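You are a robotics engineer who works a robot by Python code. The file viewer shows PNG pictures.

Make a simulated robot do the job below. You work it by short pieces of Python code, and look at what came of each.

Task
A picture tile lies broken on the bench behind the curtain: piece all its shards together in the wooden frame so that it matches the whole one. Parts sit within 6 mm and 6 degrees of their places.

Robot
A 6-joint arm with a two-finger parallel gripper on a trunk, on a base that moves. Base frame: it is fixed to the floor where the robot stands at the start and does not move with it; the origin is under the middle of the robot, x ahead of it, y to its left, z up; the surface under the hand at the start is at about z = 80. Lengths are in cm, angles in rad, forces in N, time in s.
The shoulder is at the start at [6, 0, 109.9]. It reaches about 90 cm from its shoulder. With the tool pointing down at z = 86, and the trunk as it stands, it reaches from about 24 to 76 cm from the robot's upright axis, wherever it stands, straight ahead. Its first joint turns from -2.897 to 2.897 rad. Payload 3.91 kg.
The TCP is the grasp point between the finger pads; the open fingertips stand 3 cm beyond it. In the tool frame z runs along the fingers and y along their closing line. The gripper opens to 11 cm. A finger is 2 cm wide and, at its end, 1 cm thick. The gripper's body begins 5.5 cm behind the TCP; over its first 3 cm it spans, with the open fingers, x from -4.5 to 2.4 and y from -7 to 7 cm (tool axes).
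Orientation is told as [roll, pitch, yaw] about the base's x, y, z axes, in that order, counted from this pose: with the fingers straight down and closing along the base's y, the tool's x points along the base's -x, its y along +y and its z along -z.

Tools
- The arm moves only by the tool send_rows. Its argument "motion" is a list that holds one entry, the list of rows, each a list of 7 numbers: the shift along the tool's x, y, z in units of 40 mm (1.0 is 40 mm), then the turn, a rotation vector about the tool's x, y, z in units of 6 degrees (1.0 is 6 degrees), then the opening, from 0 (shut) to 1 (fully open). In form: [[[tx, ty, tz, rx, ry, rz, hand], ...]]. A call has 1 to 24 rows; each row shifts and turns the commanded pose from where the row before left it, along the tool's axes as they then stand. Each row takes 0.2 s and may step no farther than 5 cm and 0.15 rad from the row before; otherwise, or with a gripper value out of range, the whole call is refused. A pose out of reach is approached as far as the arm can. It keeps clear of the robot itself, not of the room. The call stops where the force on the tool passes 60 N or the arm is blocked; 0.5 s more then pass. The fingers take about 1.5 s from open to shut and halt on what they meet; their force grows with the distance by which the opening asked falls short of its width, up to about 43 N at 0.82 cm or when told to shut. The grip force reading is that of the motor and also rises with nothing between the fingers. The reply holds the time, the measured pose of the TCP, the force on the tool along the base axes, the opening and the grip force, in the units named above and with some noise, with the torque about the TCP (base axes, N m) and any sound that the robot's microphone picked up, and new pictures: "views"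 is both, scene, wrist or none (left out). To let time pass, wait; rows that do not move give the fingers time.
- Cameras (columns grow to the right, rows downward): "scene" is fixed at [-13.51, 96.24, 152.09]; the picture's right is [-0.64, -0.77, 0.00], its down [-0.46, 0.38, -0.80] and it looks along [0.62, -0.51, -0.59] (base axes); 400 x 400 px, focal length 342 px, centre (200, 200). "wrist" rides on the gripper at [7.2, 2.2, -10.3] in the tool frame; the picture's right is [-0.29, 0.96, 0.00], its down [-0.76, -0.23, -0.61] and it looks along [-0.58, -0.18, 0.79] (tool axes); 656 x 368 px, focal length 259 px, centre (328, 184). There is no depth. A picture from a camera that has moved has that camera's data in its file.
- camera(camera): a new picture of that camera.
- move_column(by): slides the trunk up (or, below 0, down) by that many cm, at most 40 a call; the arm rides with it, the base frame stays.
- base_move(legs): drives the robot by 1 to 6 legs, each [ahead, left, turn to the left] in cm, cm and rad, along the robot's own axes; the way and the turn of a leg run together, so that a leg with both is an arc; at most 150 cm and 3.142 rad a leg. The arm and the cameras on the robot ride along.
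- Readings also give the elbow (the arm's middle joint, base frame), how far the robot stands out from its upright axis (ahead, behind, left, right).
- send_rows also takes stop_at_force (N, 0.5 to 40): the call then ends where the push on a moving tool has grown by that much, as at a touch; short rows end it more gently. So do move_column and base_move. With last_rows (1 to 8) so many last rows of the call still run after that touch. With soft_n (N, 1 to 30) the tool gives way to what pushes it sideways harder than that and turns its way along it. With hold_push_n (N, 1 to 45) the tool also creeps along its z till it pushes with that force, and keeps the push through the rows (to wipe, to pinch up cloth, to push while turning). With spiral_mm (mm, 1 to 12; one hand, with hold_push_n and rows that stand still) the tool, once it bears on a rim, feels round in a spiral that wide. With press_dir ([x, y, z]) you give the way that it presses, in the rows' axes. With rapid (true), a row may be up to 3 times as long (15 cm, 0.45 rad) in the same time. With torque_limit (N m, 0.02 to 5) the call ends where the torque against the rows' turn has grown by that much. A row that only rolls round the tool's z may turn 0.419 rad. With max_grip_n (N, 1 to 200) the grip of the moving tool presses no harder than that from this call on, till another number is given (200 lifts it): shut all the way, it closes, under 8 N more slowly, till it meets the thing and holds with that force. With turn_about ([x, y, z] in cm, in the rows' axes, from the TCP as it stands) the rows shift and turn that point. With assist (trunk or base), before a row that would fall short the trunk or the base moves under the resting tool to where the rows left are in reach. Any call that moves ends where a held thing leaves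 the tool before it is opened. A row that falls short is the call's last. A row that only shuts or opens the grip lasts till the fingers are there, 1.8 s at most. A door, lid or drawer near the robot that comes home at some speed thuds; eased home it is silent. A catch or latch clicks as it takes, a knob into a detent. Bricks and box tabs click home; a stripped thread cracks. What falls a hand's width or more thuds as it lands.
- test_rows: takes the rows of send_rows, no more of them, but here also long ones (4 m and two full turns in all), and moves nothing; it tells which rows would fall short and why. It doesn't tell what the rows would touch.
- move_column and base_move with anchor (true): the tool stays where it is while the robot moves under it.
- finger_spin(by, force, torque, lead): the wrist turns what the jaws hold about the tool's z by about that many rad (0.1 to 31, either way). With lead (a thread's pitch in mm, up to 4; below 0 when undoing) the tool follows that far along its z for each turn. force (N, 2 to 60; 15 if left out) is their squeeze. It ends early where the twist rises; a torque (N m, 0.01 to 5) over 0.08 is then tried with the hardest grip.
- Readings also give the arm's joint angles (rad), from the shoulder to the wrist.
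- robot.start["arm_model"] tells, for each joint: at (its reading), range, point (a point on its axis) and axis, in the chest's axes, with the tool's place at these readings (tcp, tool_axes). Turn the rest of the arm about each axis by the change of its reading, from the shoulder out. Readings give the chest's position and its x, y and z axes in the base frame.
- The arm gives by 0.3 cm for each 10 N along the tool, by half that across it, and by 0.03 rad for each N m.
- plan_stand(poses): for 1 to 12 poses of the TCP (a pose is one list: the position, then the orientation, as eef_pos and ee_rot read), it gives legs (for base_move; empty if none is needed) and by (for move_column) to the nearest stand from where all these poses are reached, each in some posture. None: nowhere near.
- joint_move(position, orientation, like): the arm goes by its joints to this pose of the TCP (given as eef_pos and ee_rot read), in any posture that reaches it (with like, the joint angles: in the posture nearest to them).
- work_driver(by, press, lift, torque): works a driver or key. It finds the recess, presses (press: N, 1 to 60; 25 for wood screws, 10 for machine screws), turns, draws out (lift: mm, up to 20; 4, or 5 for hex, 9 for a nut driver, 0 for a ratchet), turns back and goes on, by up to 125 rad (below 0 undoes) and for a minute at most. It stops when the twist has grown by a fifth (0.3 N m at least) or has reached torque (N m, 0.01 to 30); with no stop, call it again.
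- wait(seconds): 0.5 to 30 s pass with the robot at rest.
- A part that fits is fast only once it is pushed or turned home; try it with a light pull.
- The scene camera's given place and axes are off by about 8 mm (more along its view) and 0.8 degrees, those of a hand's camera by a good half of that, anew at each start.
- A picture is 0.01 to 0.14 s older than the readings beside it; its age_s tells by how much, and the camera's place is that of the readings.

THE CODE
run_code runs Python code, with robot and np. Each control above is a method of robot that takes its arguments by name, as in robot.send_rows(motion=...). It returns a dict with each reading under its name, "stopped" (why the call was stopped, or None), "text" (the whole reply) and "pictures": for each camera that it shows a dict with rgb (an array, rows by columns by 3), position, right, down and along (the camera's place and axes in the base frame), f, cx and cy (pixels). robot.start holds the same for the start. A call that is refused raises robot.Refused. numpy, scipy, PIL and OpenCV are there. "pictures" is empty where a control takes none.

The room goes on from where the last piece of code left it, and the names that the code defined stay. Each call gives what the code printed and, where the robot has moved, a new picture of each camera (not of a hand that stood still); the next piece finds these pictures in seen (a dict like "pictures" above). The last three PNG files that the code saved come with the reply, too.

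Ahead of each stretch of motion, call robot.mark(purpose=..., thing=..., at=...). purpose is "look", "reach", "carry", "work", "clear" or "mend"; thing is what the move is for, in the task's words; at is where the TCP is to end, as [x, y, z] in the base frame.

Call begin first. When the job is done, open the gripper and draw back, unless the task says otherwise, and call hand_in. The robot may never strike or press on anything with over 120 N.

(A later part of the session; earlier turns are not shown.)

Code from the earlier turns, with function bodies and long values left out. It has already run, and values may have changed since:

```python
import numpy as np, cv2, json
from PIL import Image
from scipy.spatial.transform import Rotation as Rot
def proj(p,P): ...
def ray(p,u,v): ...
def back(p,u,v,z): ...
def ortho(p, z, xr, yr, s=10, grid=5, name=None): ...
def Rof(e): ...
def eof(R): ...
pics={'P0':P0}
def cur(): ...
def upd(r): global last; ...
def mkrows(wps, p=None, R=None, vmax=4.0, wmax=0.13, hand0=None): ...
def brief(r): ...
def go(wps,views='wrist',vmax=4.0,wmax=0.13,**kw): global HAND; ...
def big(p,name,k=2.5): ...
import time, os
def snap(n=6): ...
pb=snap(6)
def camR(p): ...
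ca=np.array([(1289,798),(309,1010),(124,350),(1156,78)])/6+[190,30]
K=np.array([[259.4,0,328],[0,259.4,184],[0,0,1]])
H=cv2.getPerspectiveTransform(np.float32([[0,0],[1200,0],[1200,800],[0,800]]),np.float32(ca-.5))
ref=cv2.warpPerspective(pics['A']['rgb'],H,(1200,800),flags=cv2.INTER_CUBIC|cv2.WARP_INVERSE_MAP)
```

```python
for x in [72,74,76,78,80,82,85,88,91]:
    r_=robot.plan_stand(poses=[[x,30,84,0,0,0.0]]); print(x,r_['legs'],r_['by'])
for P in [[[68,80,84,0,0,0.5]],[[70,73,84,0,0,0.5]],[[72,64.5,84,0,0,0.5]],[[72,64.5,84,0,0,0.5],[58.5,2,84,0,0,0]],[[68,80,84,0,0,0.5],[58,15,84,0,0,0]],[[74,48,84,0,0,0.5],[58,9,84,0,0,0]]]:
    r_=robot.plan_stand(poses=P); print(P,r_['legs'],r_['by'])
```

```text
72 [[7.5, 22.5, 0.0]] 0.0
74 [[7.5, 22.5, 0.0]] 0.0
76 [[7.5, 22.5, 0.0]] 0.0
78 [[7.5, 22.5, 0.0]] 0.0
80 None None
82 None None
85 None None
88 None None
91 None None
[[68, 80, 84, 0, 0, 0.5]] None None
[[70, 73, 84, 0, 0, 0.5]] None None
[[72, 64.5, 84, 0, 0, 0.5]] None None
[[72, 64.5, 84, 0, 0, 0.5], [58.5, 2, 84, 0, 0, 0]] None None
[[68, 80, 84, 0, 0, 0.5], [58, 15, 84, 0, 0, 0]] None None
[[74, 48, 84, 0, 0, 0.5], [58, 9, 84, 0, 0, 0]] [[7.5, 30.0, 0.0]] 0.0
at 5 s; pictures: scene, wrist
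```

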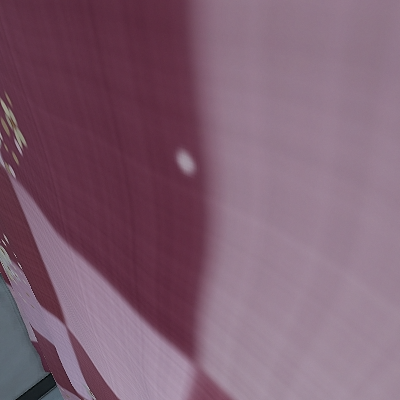

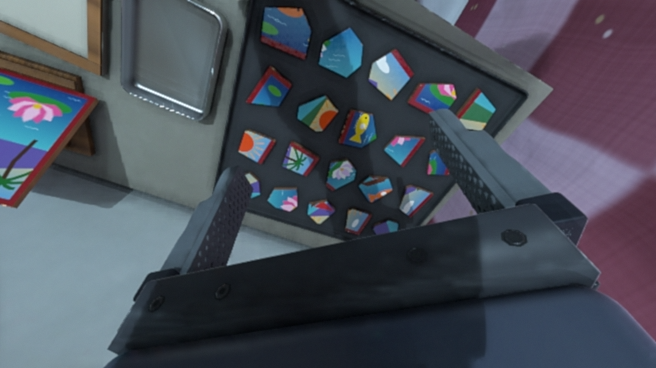

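```python
robot.mark(purpose='look',thing='the floor by the bench and curtain',at=[25,22,112])
r=go([([25,22,112],Rof([0,0.28,0.3]),1.0)])
pics['C']=snap(4); big(pics['C'],'c.png')
```

```text
{'t': 7.6, 'stopped': None, 'eef_pos': [24.72, 22.08, 112.17], 'ee_rot': [0.002, 0.28, 0.297], 'ft_force': [0.6, 0.0, 0.7], 'ft_torque': [0.01, -0.01, -0.02], 'gripper_width': 11.01, 'grip_force': 0.0, 'robot x, y, heading': [0.03, 0.08, -0.002], 'joint angles': [-0.773, 0.171, 0.0, 1.752, 0.131, 1.468, 0.447], 'trunk travel left (down, up)': [-53.9, 5.1]}
at 8 s; pictures: scene, wrist, c.png
```

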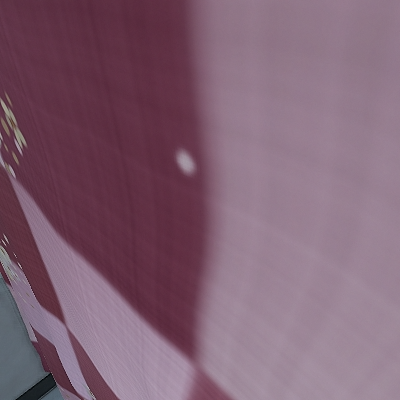

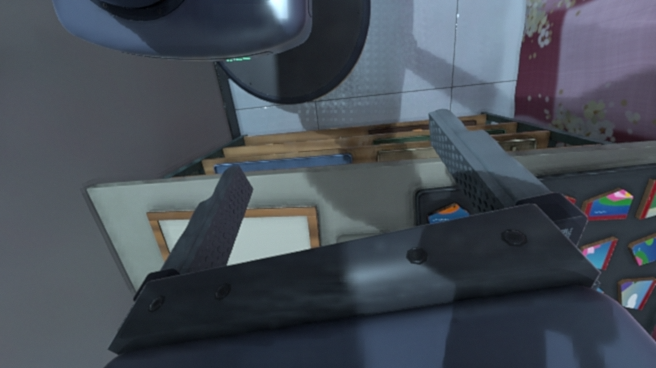

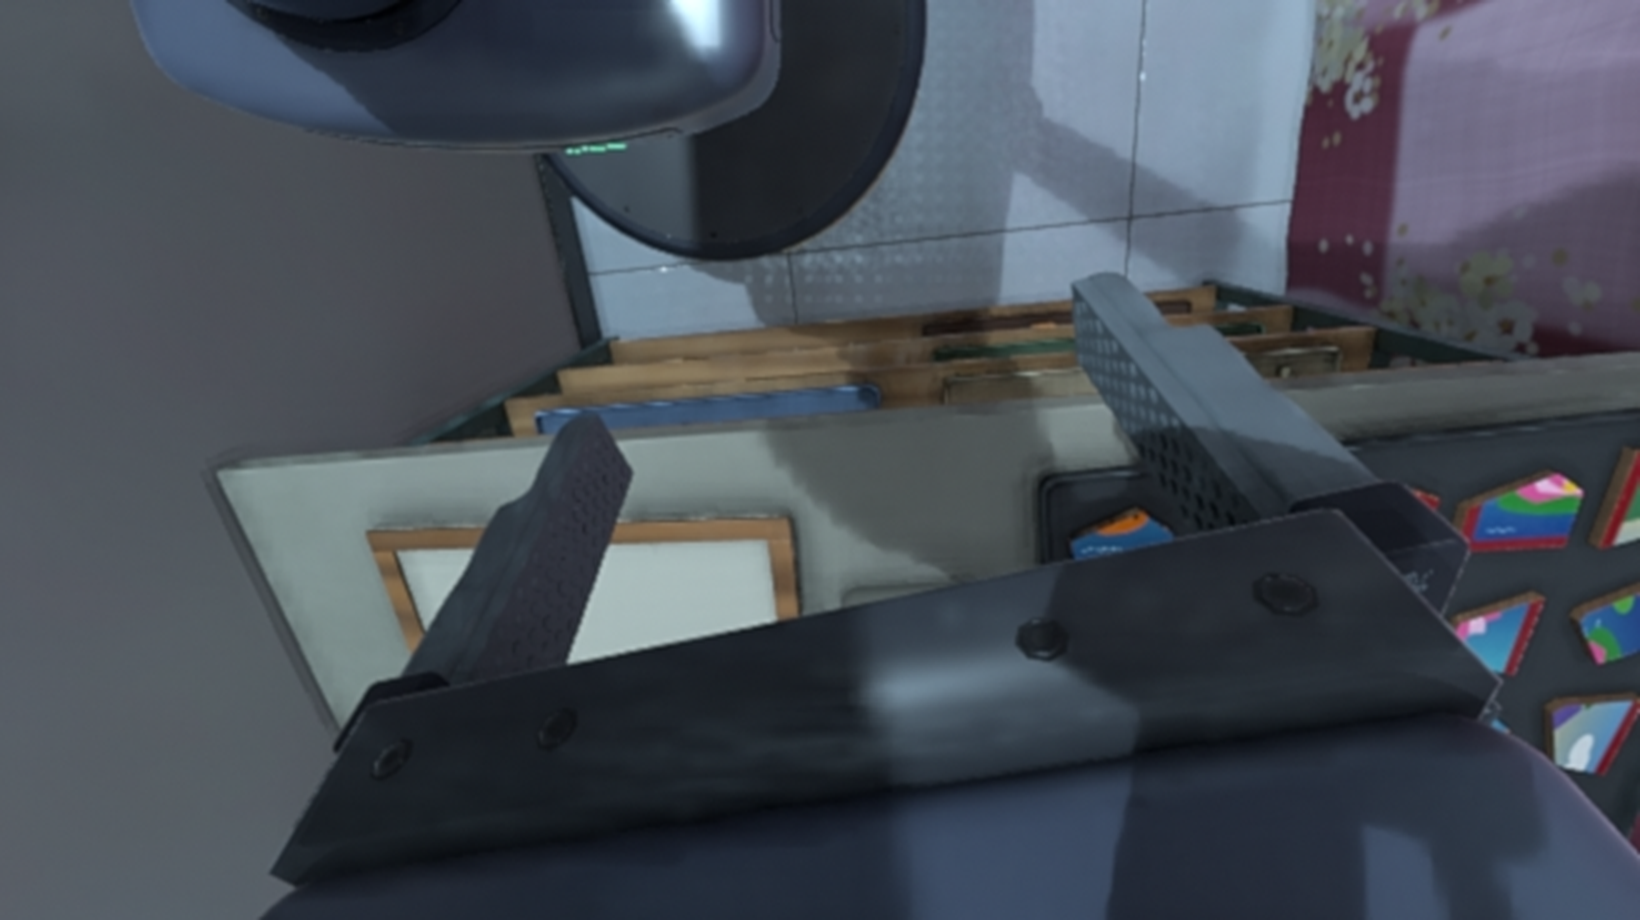

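```python
p=pics['C']; print(p['position'])
th=0.1146
def bf(P): return np.round([P[0]*np.cos(th)+P[1]*np.sin(th),-P[0]*np.sin(th)+P[1]*np.cos(th),P[2]],1)
for nm,uv,zs in [('shelf1R',(610,340),(0,8,15,20)),('shelf1L',(1213,287),(0,8,15,20)),('shelf2R',(560,370),(25,30,35)),('shelf2L',(1290,306),(25,30,35)),('shelf3R',(506,400),(45,50,55)),('shelf3L',(1373,327),(45,50,55)),('topR',(218,468),(80,)),('top',(1000,405),(80,)),('top',(1600,385),(80,)),('hem',(1290,200),(0,5,10,20)),('hem',(1313,10),(0,5,10,20)),('base',(730,260),(10,20,30)),('base',(925,20),(10,20,30)),('wall',(600,335),(0,))]:
    print(nm,[bf(back(p,uv[0]/2.5,uv[1]/2.5,z)).tolist() for z in zs])
```

```text
[ 20.29  23.02 123.95]
shelf1R [[43.5, -33.2, 0.0], [42.2, -29.8, 8.0], [41.0, -26.7, 15.0], [40.2, -24.6, 20.0]]
shelf1L [[43.6, 79.3, 0.0], [42.2, 75.5, 8.0], [41.1, 72.2, 15.0], [40.2, 69.8, 20.0]]
shelf2R [[43.4, -31.8, 25.0], [42.4, -29.1, 30.0], [41.3, -26.5, 35.0]]
shelf2L [[43.0, 78.2, 25.0], [42.0, 75.3, 30.0], [41.0, 72.4, 35.0]]
shelf3R [[42.6, -29.6, 45.0], [41.4, -26.4, 50.0], [40.1, -23.3, 55.0]]
shelf3L [[42.1, 75.9, 45.0], [40.9, 72.4, 50.0], [39.7, 68.9, 55.0]]
topR [[37.5, -33.1, 80.0]]
top [[37.0, 28.2, 80.0]]
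top [[38.5, 65.6, 80.0]]
hem [[30.2, 90.0, 0.0], [29.9, 87.2, 5.0], [29.6, 84.4, 10.0], [29.0, 78.8, 20.0]]
hem [[2.8, 89.1, 0.0], [3.6, 86.3, 5.0], [4.4, 83.6, 10.0], [6.1, 78.0, 20.0]]
base [[30.1, -4.8, 10.0], [29.5, -2.5, 20.0], [28.8, -0.3, 30.0]]
base [[-0.8, 29.5, 10.0], [1.3, 28.7, 20.0], [3.4, 27.9, 30.0]]
wall [[42.4, -35.0, -0.0]]
at 8 s; pictures: none, as the robot has not moved
```

```python
robot.mark(purpose='reach',thing='the shards',at=[29.7,65.8,112])
r=upd(robot.base_move(legs=[[4.7,43.8,0.0]])); print(r['text'])
pics['D']=snap(4); big(pics['D'],'d.png')
```

```text
t: 10.3
eef_pos: [29.03, 65.81, 112.16]
ee_rot: [0.001, 0.279, 0.305]
ft_force: [-0.2, 0.8, 0.5]
ft_torque: [0.02, 0.02, 0.0]
gripper_width: 11.01
grip_force: 0.0
joint angles: [-0.773, 0.171, 0.0, 1.751, 0.129, 1.47, 0.445]
elbow: [12.8, 45.81, 146.2]
trunk travel left (down, up): [-53.9, 5.1]
robot x, y, heading: [4.64, 43.67, 0.001]
stands out: [36.5, 29.6, 29.6, 29.6]
chest position: [4.5, 43.88, 109.92]
chest axes: [[1.0, 0.0061, -0.0001], [-0.0061, 1.0, -0.0006], [0.0001, 0.0006, 1.0]]
at 10 s; pictures: scene, wrist, d.png
```

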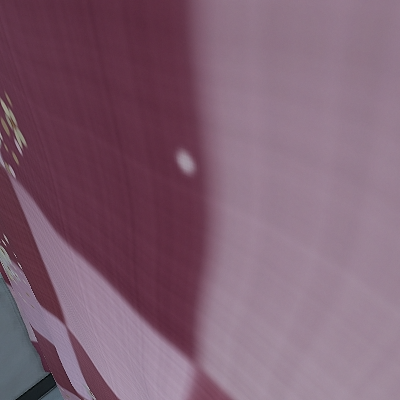

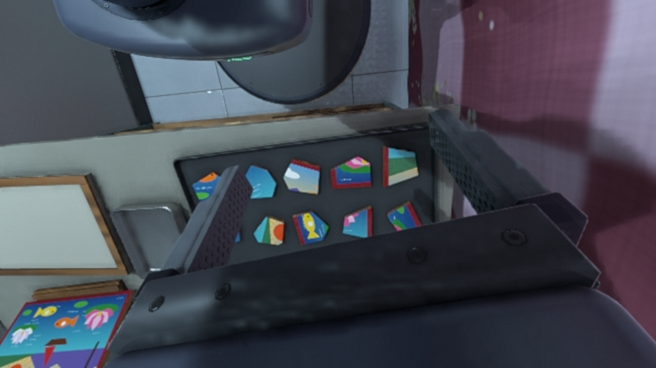

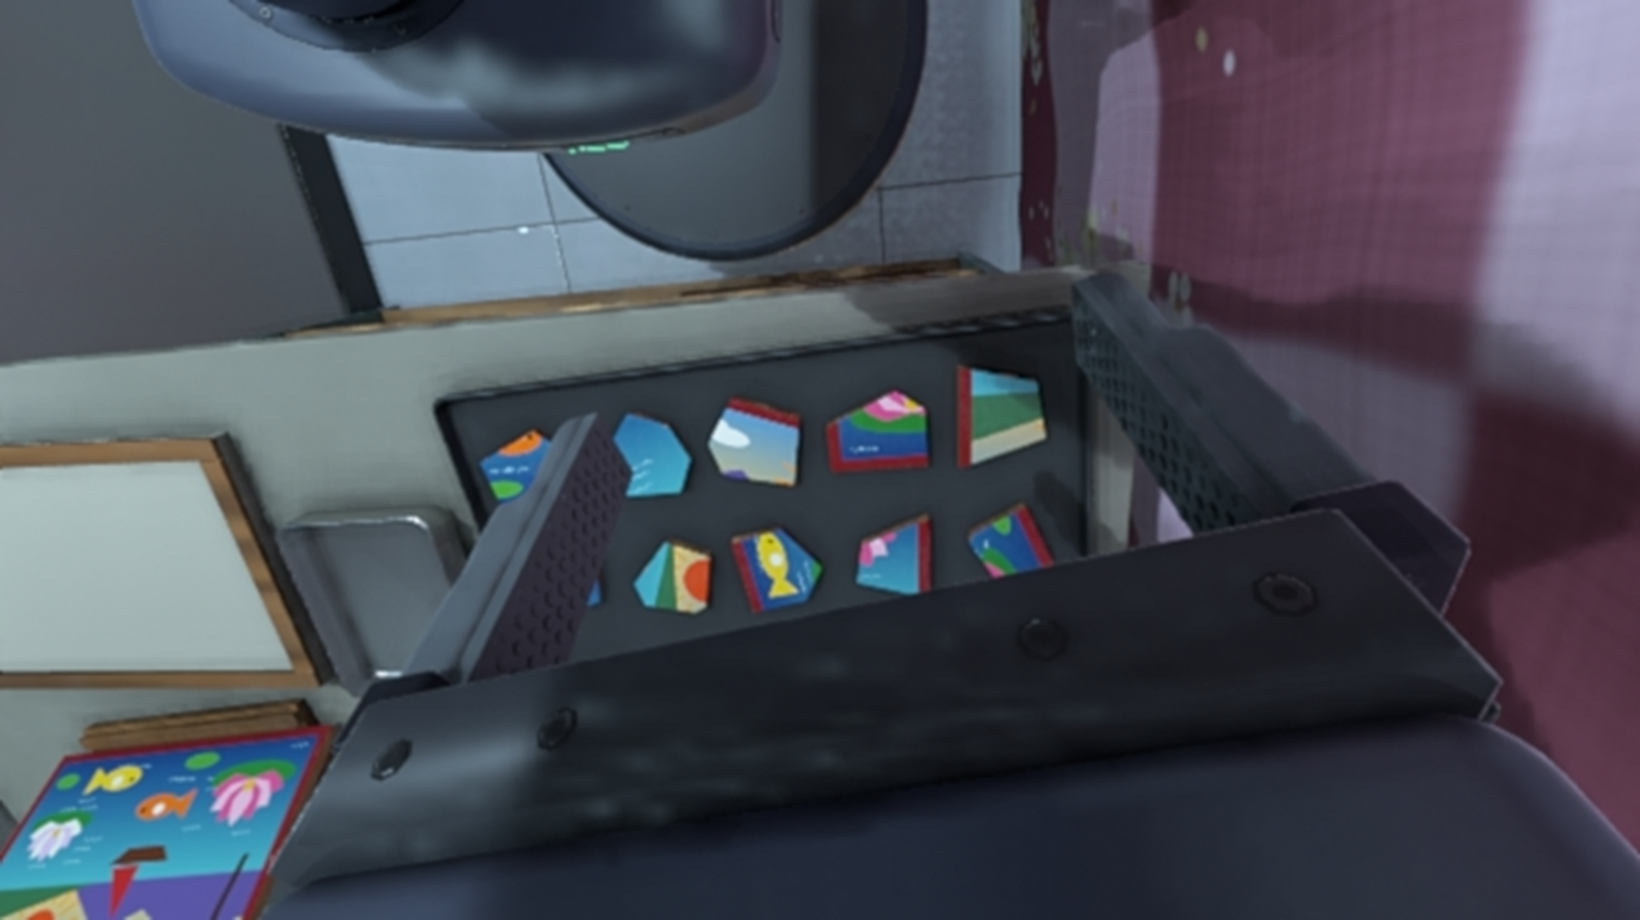

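```python
Rc0=np.array([[-0.2917,-0.7602,-0.5805],[0.9565,-0.2317,-0.1772],[0.0,-0.607,0.7948]])
u_,_,v_=np.linalg.svd(Rc0); Rc0=u_@v_
tc0=np.array([7.173,2.19,-10.3])
def simcam(pos,R):
    C=R@Rc0
    return dict(position=np.array(pos)+R@tc0,right=C[:,0],down=C[:,1],along=C[:,2],f=259.4,cx=328.,cy=184.)
def toolof(p):
    C=camR(p); u,_,v=np.linalg.svd(C); R=(u@v)@Rc0.T
    return p['position']-R@tc0,R
gm=np.zeros((368,656),'u1')
poly=np.array([(255,920),(295,880),(270,872),(335,745),(365,685),(405,675),(497,505),(525,495),(560,422),(598,412),(635,470),(568,660),(1195,535),(1075,355),(1070,283),(1112,270),(1172,322),(1212,324),(1380,478),(1402,480),(1470,545),(1447,610),(1500,680),(1495,715),(1545,750),(1640,850),(1640,920)])/2.5
cv2.fillPoly(gm,[poly.round().astype('i4')],1)
cen={'a1':(44,42.3),'a2':(42.5,51),'a3':(41,59.3),'a4':(40,68),'a5':(38,76),'b1':(53,44),'b2':(53,52.5),'b3':(51.5,60.5),'b4':(50,70),'b5':(48,78),'c1':(64.5,46),'c2':(62.5,54.5),'c3':(61,63),'c4':(60,71),'c5':(58,80),'d1':(74,48),'d2':(73,56),'d3':(72,64.5),'d4':(70,73),'d5':(68,80)}
def cover(pos,e):
    p=simcam(pos,Rof(e)); out={}
    a=np.linspace(0,2*np.pi,16,endpoint=False)
    for k,c in cen.items():
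        P=np.stack([c[0]+3.8*np.cos(a),c[1]+3.8*np.sin(a),np.full(16,81.)],1)
        uv,z=proj(p,P)
        if (uv>1).all() and (uv[:,0]<654).all() and (uv[:,1]<366).all() and not gm[uv[:,1].astype(int),uv[:,0].astype(int)].any():
            out[k]=round(float(np.sqrt(cv2.contourArea(uv.astype('f4'))/cv2.contourArea(P[:,:2].astype('f4')))),1)
    return out
for pos,e in [([48,61,100],[0,.28,.41]),([49,61,104],[0,.28,.41]),([58,62,100],[0,.28,.41]),([58,62,100],[0,.15,.41]),([68,63,100],[0,.15,.41]),([68,63,98],[0,.1,.41]),([67,65,98],[0,.0,.41])]:
    print(pos,e,cover(pos,e), robot.test_rows(motion=[mkrows([(pos,Rof(e),1.0)],vmax=40,wmax=1)])['text'][:60])
for k in ['P0','A','B','C','D']:
    t_,R_=toolof(pics[k]); print(k,t_.round(2),eof(R_).round(4))
```

```text
[48, 61, 100] [0, 0.28, 0.41] {'a1': 9.1, 'a2': 9.5, 'a3': 9.9, 'a4': 10.3, 'b1': 7.7, 'b2': 7.8, 'b3': 8.1, 'c2': 6.7} every row is in reach
[49, 61, 104] [0, 0.28, 0.41] {'a1': 8.2, 'a2': 8.6, 'a3': 8.9, 'a4': 9.2, 'b1': 7.1, 'b2': 7.2, 'b3': 7.4, 'c2': 6.2, 'c3': 6.4, 'c4': 6.6} every row is in reach
[58, 62, 100] [0, 0.28, 0.41] {'b1': 9.3, 'b2': 9.4, 'b3': 9.8, 'b4': 10.3, 'c2': 7.9, 'c3': 8.2, 'd2': 6.6} every row is in reach
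[58, 62, 100] [0, 0.15, 0.41] {'c1': 7.8, 'c2': 8.1, 'c3': 8.4, 'd2': 6.5, 'd3': 6.6, 'd4': 6.8} every row is in reach
[68, 63, 100] [0, 0.15, 0.41] {'d1': 7.9, 'd2': 8.0, 'd3': 8.2} every row is in reach
[68, 63, 98] [0, 0.1, 0.41] {'d1': 8.5, 'd2': 8.6, 'd3': 8.7} every row is in reach
[67, 65, 98] [0, 0.0, 0.41] {'d1': 8.6, 'd2': 8.6, 'd3': 8.6} every row is in reach
P0 [ 45.96  -8.12 110.76] [-0.  0. -0.]
A [ 52.11   5.03 112.02] [-0.005  -0.554   0.3047]
B [ 44.04  49.94 115.01] [5.000e-04 5.060e-02 8.545e-01]
C [ 24.81  22.14 112.07] [0.0016 0.279  0.2993]
D [ 29.12  65.83 112.04] [0.002  0.2797 0.3069]
at 10 s; pictures: scene, wrist
```

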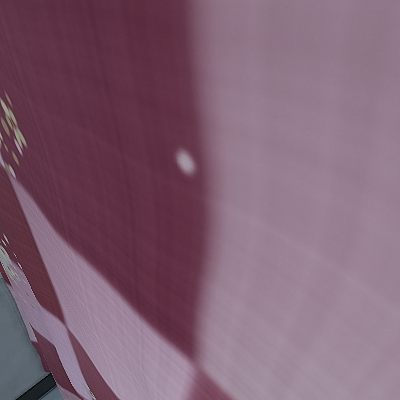

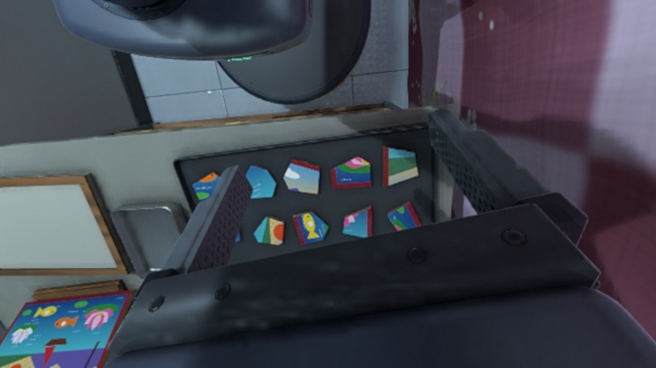

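```python
rng=np.random.default_rng(0)
names=list(cen)
C=[]
for i in range(4000):
    pos=np.array([rng.uniform(42,72),rng.uniform(58,74),rng.uniform(96,106)]); e=[0,rng.uniform(0,.35),rng.uniform(.1,.7)]
    R=Rof(e); wr=pos-R[:,2]*20.5
    if np.linalg.norm(wr-[10.5,43.9,109.9])>67.5: continue
    c=cover(pos,e); C.append((pos,e,np.array([c.get(k,0) for k in names])))
M=np.array([c[2] for c in C])
def sc(v): return np.minimum(v,9.5).sum(-1)+3*v.min(-1)
best=None
for t in range(60):
    idx=list(rng.integers(len(C),size=3))
    for it in range(4):
        for j in range(3):
            o=np.max([M[idx[k]] for k in range(3) if k!=j],0)
            idx[j]=int(np.argmax(sc(np.maximum(M,o))))
    v=sc(M[idx].max(0))
    if best is None or v>best[0]: best=(v,idx)
for i in sorted(best[1],key=lambda i:C[i][0][0]): print(C[i][0].round(1),np.round(C[i][1],2),cover(C[i][0],C[i][1]))
print(M[best[1]].max(0))
```

```text
[43.2 61.  96.9] [0.   0.12 0.51] {'a1': 10.7, 'a2': 10.7, 'a3': 10.8, 'a4': 10.6, 'a5': 10.9, 'b1': 8.2, 'b3': 8.0, 'b4': 8.0}
[55.2 60.  96.8] [0.   0.08 0.49] {'b2': 11.3, 'b3': 11.4, 'b4': 11.4, 'b5': 11.7, 'c1': 8.3, 'c2': 8.4, 'c3': 8.4, 'd2': 6.4}
[64.7 71.9 97.6] [0.   0.15 0.67] {'c4': 11.0, 'c5': 10.8, 'd1': 9.2, 'd2': 8.8, 'd3': 8.5, 'd4': 8.4, 'd5': 8.4}
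[10.7 10.7 10.8 10.6 10.9  8.2 11.3 11.4 11.4 11.7  8.3  8.4  8.4 11.
 10.8  9.2  8.8  8.5  8.4  8.4]
at 10 s; pictures: none, as the robot has not moved
```

```python
robot.mark(purpose='look',thing='the shards',at=[64.7,71.9,97.6])
for nm,pos,e in [('E',[43.2,61.3,96.9],[0,.12,.51]),('F',[55.2,60.5,96.8],[0,.08,.49]),('G',[64.7,71.9,97.6],[0,.15,.67])]:
    r=go([(pos,Rof(e),1.0)])
    pics[nm]=snap(5); big(pics[nm],nm+'.png')
    print(nm,toolof(pics[nm])[0].round(2),eof(toolof(pics[nm])[1]).round(4))
```

```text
{'t': 12.1, 'stopped': None, 'eef_pos': [43.24, 61.47, 96.68], 'ee_rot': [-0.001, 0.121, 0.51], 'ft_force': [0.1, -0.8, -0.4], 'ft_torque': [-0.02, -0.05, 0.02], 'gripper_width': 11.01, 'grip_force': 0.1, 'robot x, y, heading': [4.64, 43.65, 0.002], 'joint angles': [-0.487, 0.569, 0.0, 1.749, -0.002, 0.944, -0.014], 'trunk travel left (down, up)': [-53.9, 5.1]}
E [43.42 61.58 96.63] [0.0023 0.1211 0.5097]
{'t': 13.7, 'stopped': None, 'eef_pos': [55.33, 60.65, 97.06], 'ee_rot': [0.002, 0.085, 0.488], 'ft_force': [0.5, 0.0, -0.2], 'ft_torque': [0.02, -0.02, 0.01], 'gripper_width': 11.01, 'grip_force': 0.2, 'robot x, y, heading': [4.64, 43.66, 0.001], 'joint angles': [-0.356, 0.761, 0.0, 1.386, -0.009, 1.079, -0.12], 'trunk travel left (down, up)': [-53.9, 5.1]}
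F [55.32 60.63 97.07] [0.002  0.0827 0.4896]
{'t': 15.0, 'stopped': None, 'eef_pos': [64.68, 71.72, 97.61], 'ee_rot': [0.0, 0.147, 0.669], 'ft_force': [0.0, 1.0, -0.5], 'ft_torque': [0.04, -0.01, 0.0], 'gripper_width': 11.01, 'grip_force': 0.1, 'robot x, y, heading': [4.64, 43.66, 0.001], 'joint angles': [-0.478, 1.126, 0.0, 0.663, -0.026, 1.496, -0.18], 'trunk travel left (down, up)': [-53.9, 5.1]}
G [64.62 71.81 97.65] [5.000e-04 1.452e-01 6.715e-01]
at 15 s; pictures: scene, wrist, E.png, F.png, G.png
```

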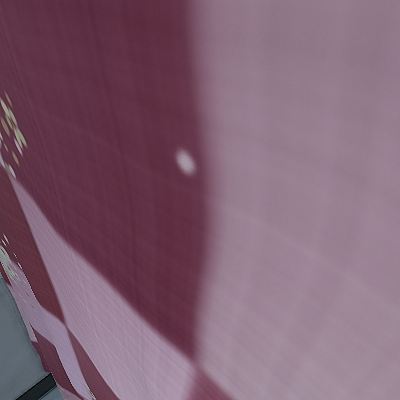

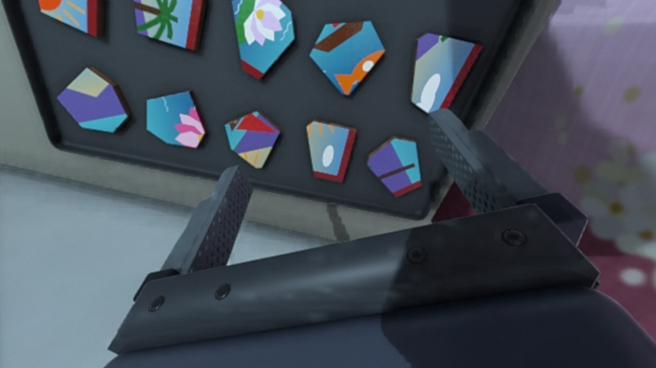

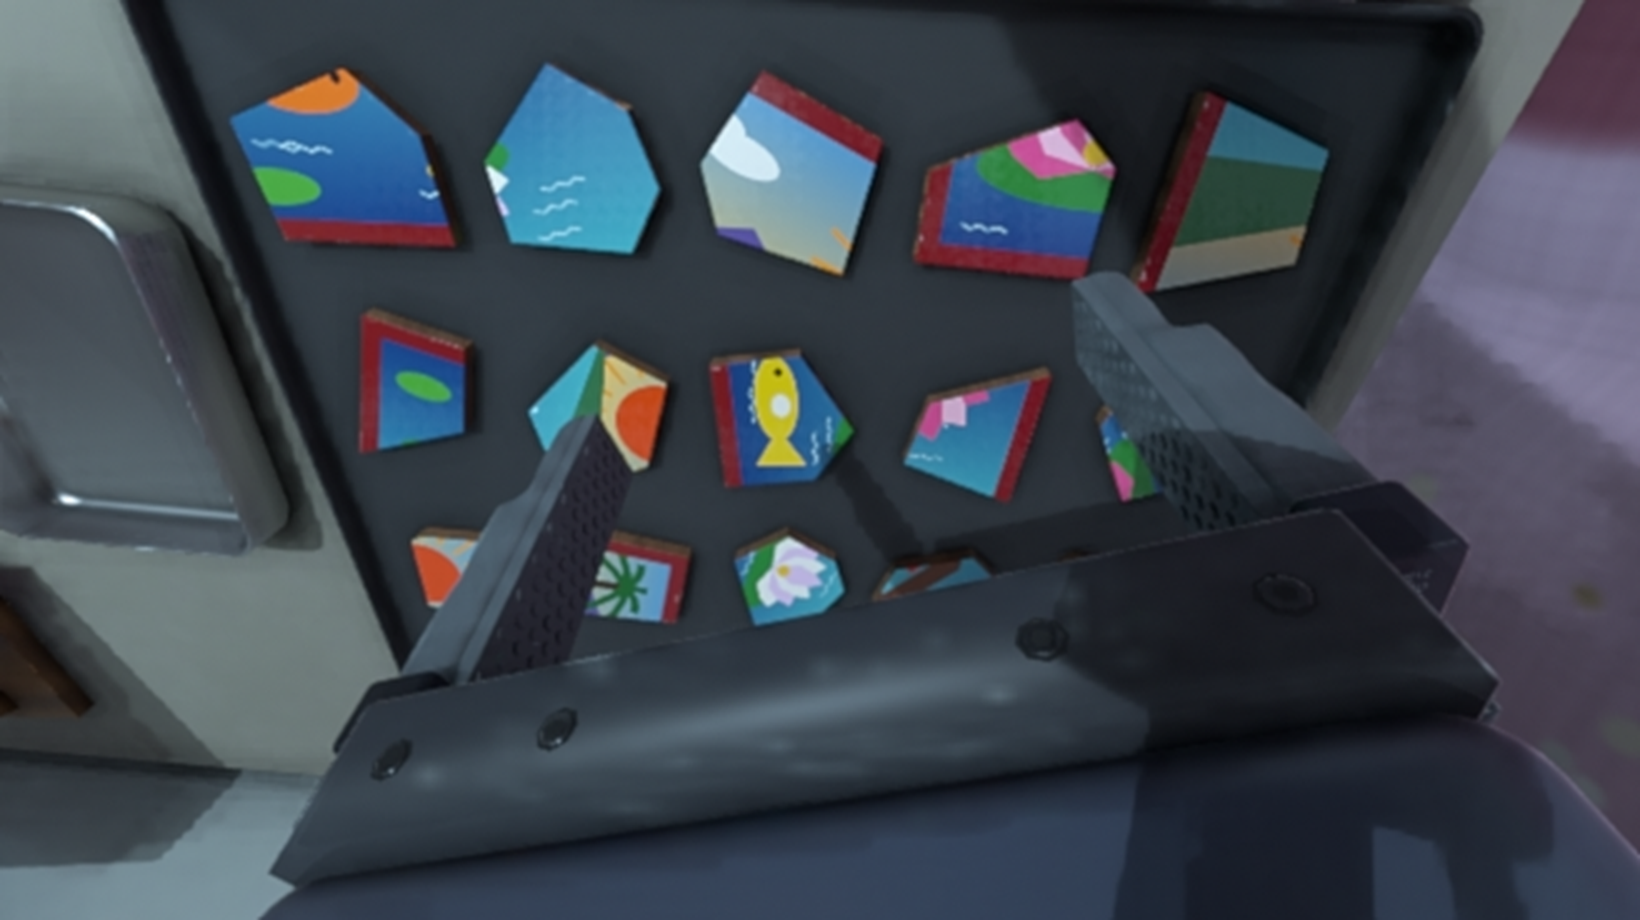

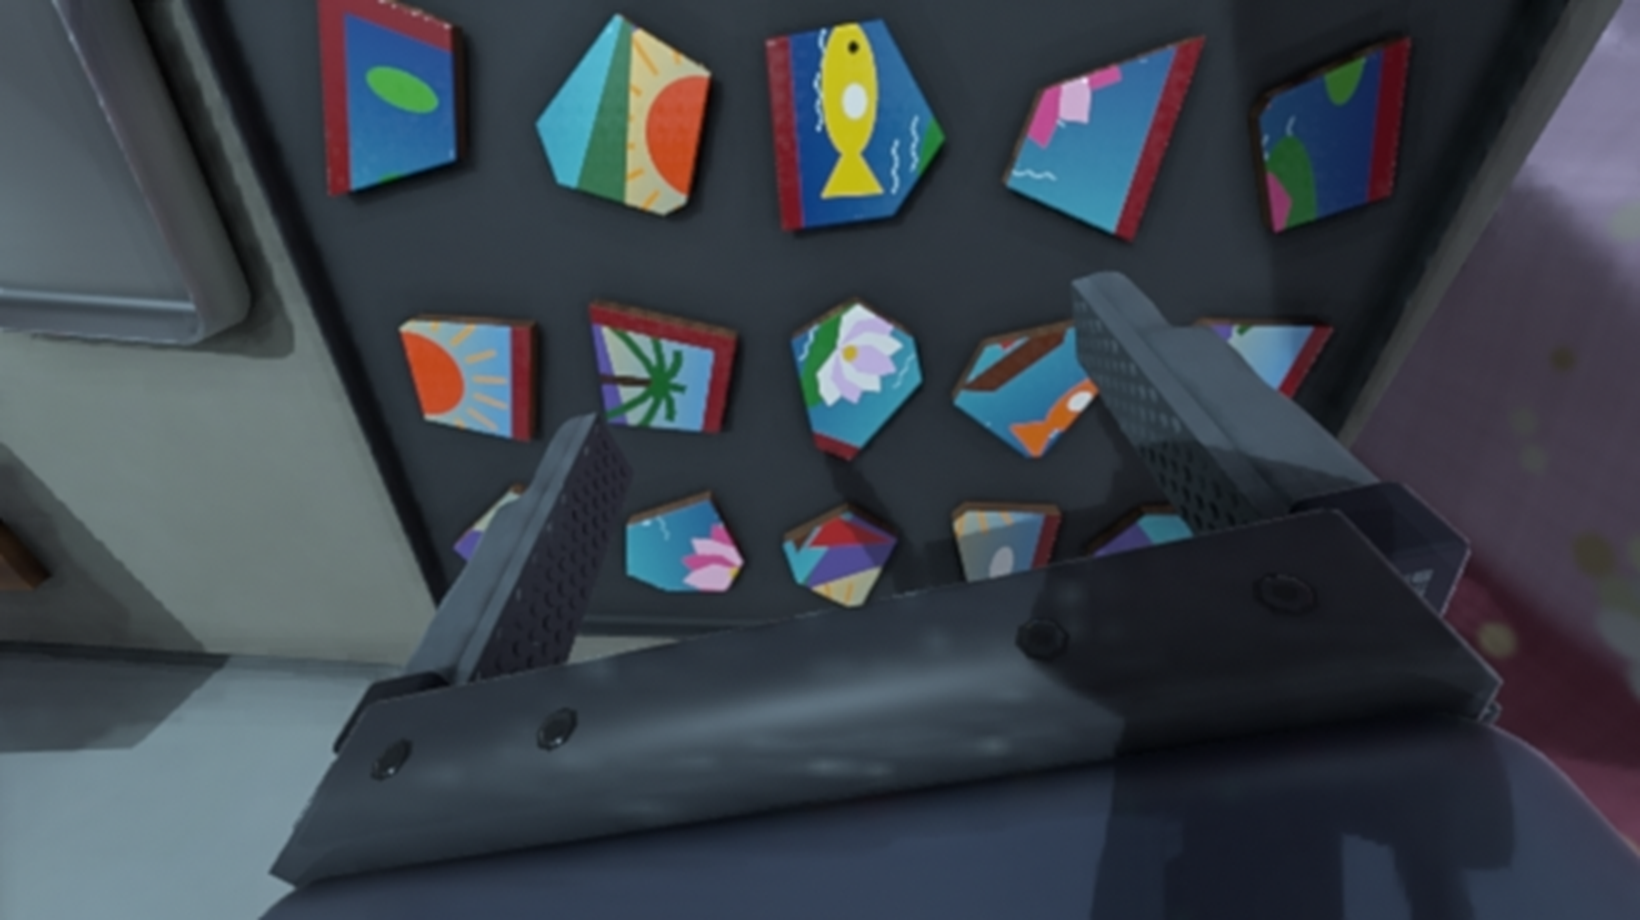

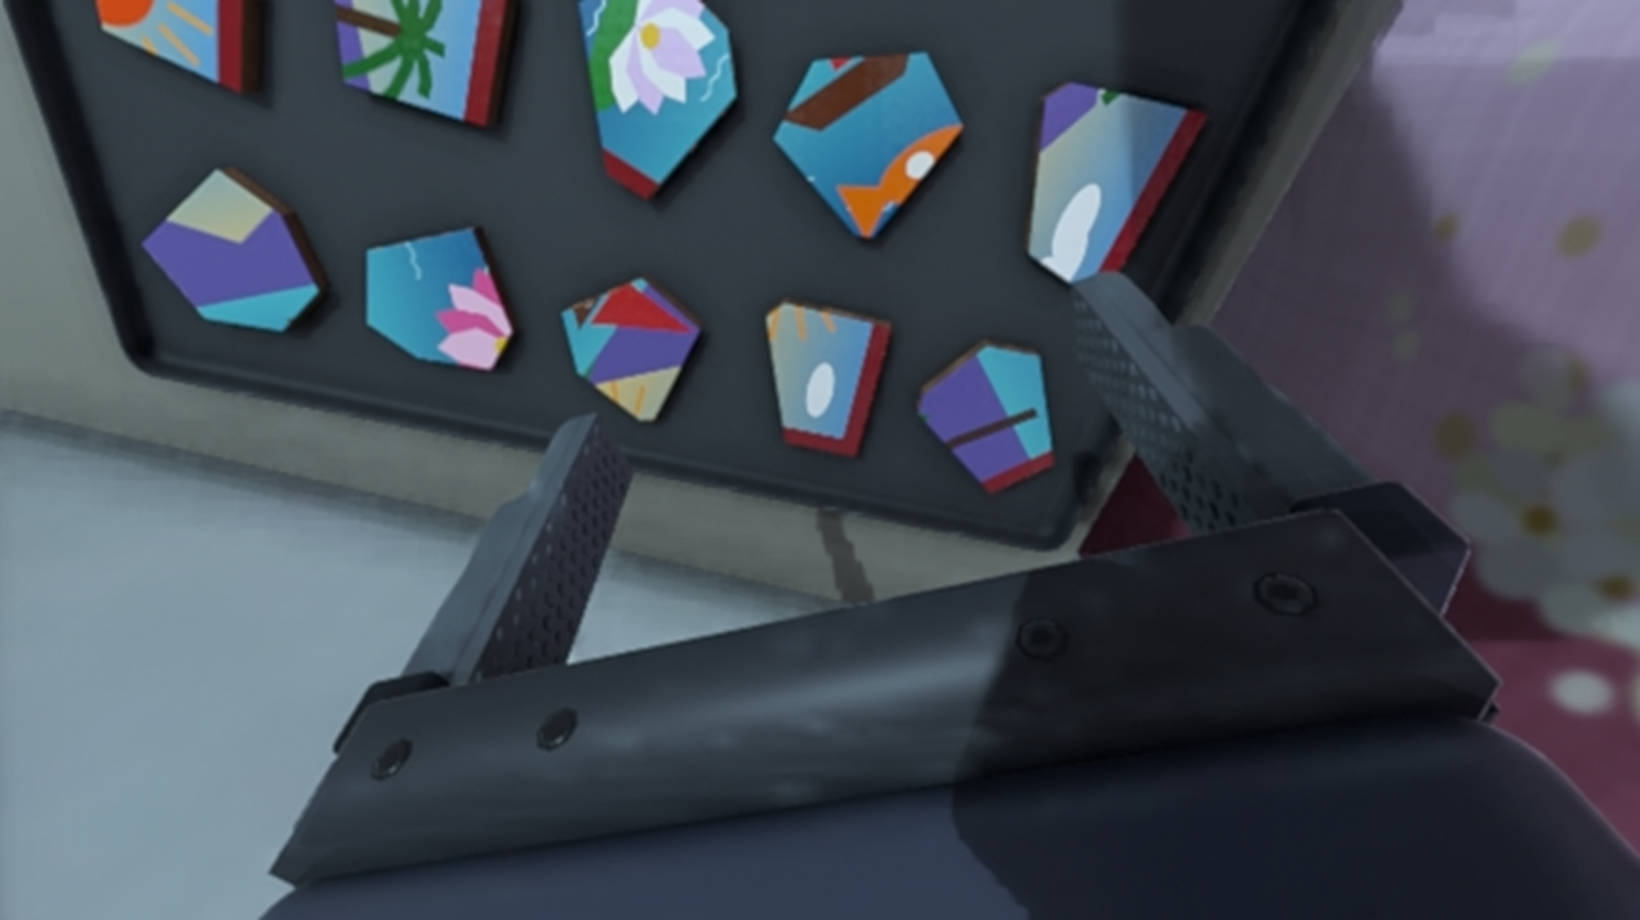

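```python
import pickle
from scipy.optimize import least_squares
from scipy.ndimage import map_coordinates
for k in pics: pics[k].pop('all',None)
pickle.dump(pics,open('pics.pkl','wb'))
init={'E':{'a1':[(230,120),(342,67),(418,133),(455,247),(285,239)],
'a2':[(548,63),(629,108),(660,190),(630,253),(510,242),(485,165)],
'a3':[(764,70),(883,140),(843,275),(715,236),(700,162)],
'a4':[(932,170),(1078,119),(1115,166),(1086,277),(917,262)],
'a5':[(1206,92),(1329,151),(1297,265),(1140,291)],
'b1':[(362,317),(466,350),(463,432),(360,452)]},
'F':{'b2':[(618,14),(711,71),(686,205),(666,215),(557,184),(536,124)],
'b3':[(766,40),(880,20),(945,138),(893,215),(784,231)],
'b4':[(1030,92),(1205,37),(1132,240),(1005,181)],
'b5':[(1272,98),(1411,38),(1392,194),(1276,233),(1258,117)],
'c1':[(401,328),(412,319),(531,323),(528,441),(424,415)],
'c2':[(590,307),(738,337),(720,432),(604,423)],
'c3':[(792,340),(858,304),(912,338),(922,380),(850,460),(814,443)]},
'G':{'c4':[(815,60),(926,52),(963,127),(872,236),(862,236),(775,138)],
'c5':[(1045,96),(1072,83),(1206,112),(1098,298),(1031,257)],
'd1':[(143,244),(219,169),(278,213),(320,289),(285,331),(204,319)],
'd2':[(367,251),(473,228),(513,331),(496,370),(418,359),(367,324)],
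'd3':[(562,313),(641,279),(701,331),(656,420),(641,420),(578,373)],
'd4':[(767,318),(780,303),(890,326),(856,457),(785,443)],
'd5':[(918,408),(924,394),(987,346),(1039,355),(1054,465),(992,492)]}}
CAL=np.zeros(6)
def cal(p,c=None):
    c=CAL if c is None else c
    t,R=toolof(p); C=R@Rc0@Rot.from_rotvec(c[:3]).as_matrix()
    q=dict(p); q.update(position=t+R@(tc0+c[3:6]),right=C[:,0],down=C[:,1],along=C[:,2]); return q
def area(P): return 0.5*np.sum(P[:,0]*np.roll(P[:,1],-1)-P[:,1]*np.roll(P[:,0],-1))
def centroid(P):
    Q=np.roll(P,-1,0); cr=P[:,0]*Q[:,1]-P[:,1]*Q[:,0]
    return ((P+Q)*cr[:,None]).sum(0)/(3*cr.sum())
ZT=81.2
poly={}
for v,d in init.items():
    for k,pts in d.items():
        P=np.array([back(pics[v],u/2.5,w/2.5,ZT)[:2] for u,w in pts])
        poly[k]=P if area(P)>0 else P[::-1]
print({k:round(area(P),1) for k,P in poly.items()},sum(area(P) for P in poly.values()))
def P3(P,z): return np.c_[P,np.full(len(P),z)]
def overlay(p,polys,name,k=2.5,crop=None,pts=None,col=(255,255,0)):
    x0,y0,x1,y1=crop or (0,0,656,368)
    im=cv2.resize(p['rgb'][y0:y1,x0:x1],None,fx=k,fy=k,interpolation=cv2.INTER_CUBIC)
    for P in polys:
        uv,z=proj(p,P)
        if (z>1).all() and np.abs(uv).max()<3000: cv2.polylines(im,[(((uv-[x0,y0])*k-.5)*16).round().astype('i4')],True,col,1,cv2.LINE_AA,4)
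    if pts is not None:
        for u in pts: cv2.circle(im,tuple((((u-[x0,y0])*k-.5)*16).round().astype(int).tolist()),16,(0,255,0),-1,cv2.LINE_AA,4)
    Image.fromarray(im).save(name)
for v in 'BEF': overlay(pics[v],[P3(P,ZT) for P in poly.values()],'ov'+v+'.png')
```

```text
{'a1': np.float64(36.3), 'a2': np.float64(30.8), 'a3': np.float64(32.1), 'a4': np.float64(30.7), 'a5': np.float64(29.9), 'b1': np.float64(26.3), 'b2': np.float64(28.3), 'b3': np.float64(33.4), 'b4': np.float64(27.0), 'b5': np.float64(22.9), 'c1': np.float64(29.0), 'c2': np.float64(31.8), 'c3': np.float64(29.3), 'c4': np.float64(28.1), 'c5': np.float64(31.2), 'd1': np.float64(32.2), 'd2': np.float64(30.9), 'd3': np.float64(26.0), 'd4': np.float64(30.3), 'd5': np.float64(30.7)} 597.296848323362
at 15 s; pictures: ovB.png, ovE.png, ovF.png
```

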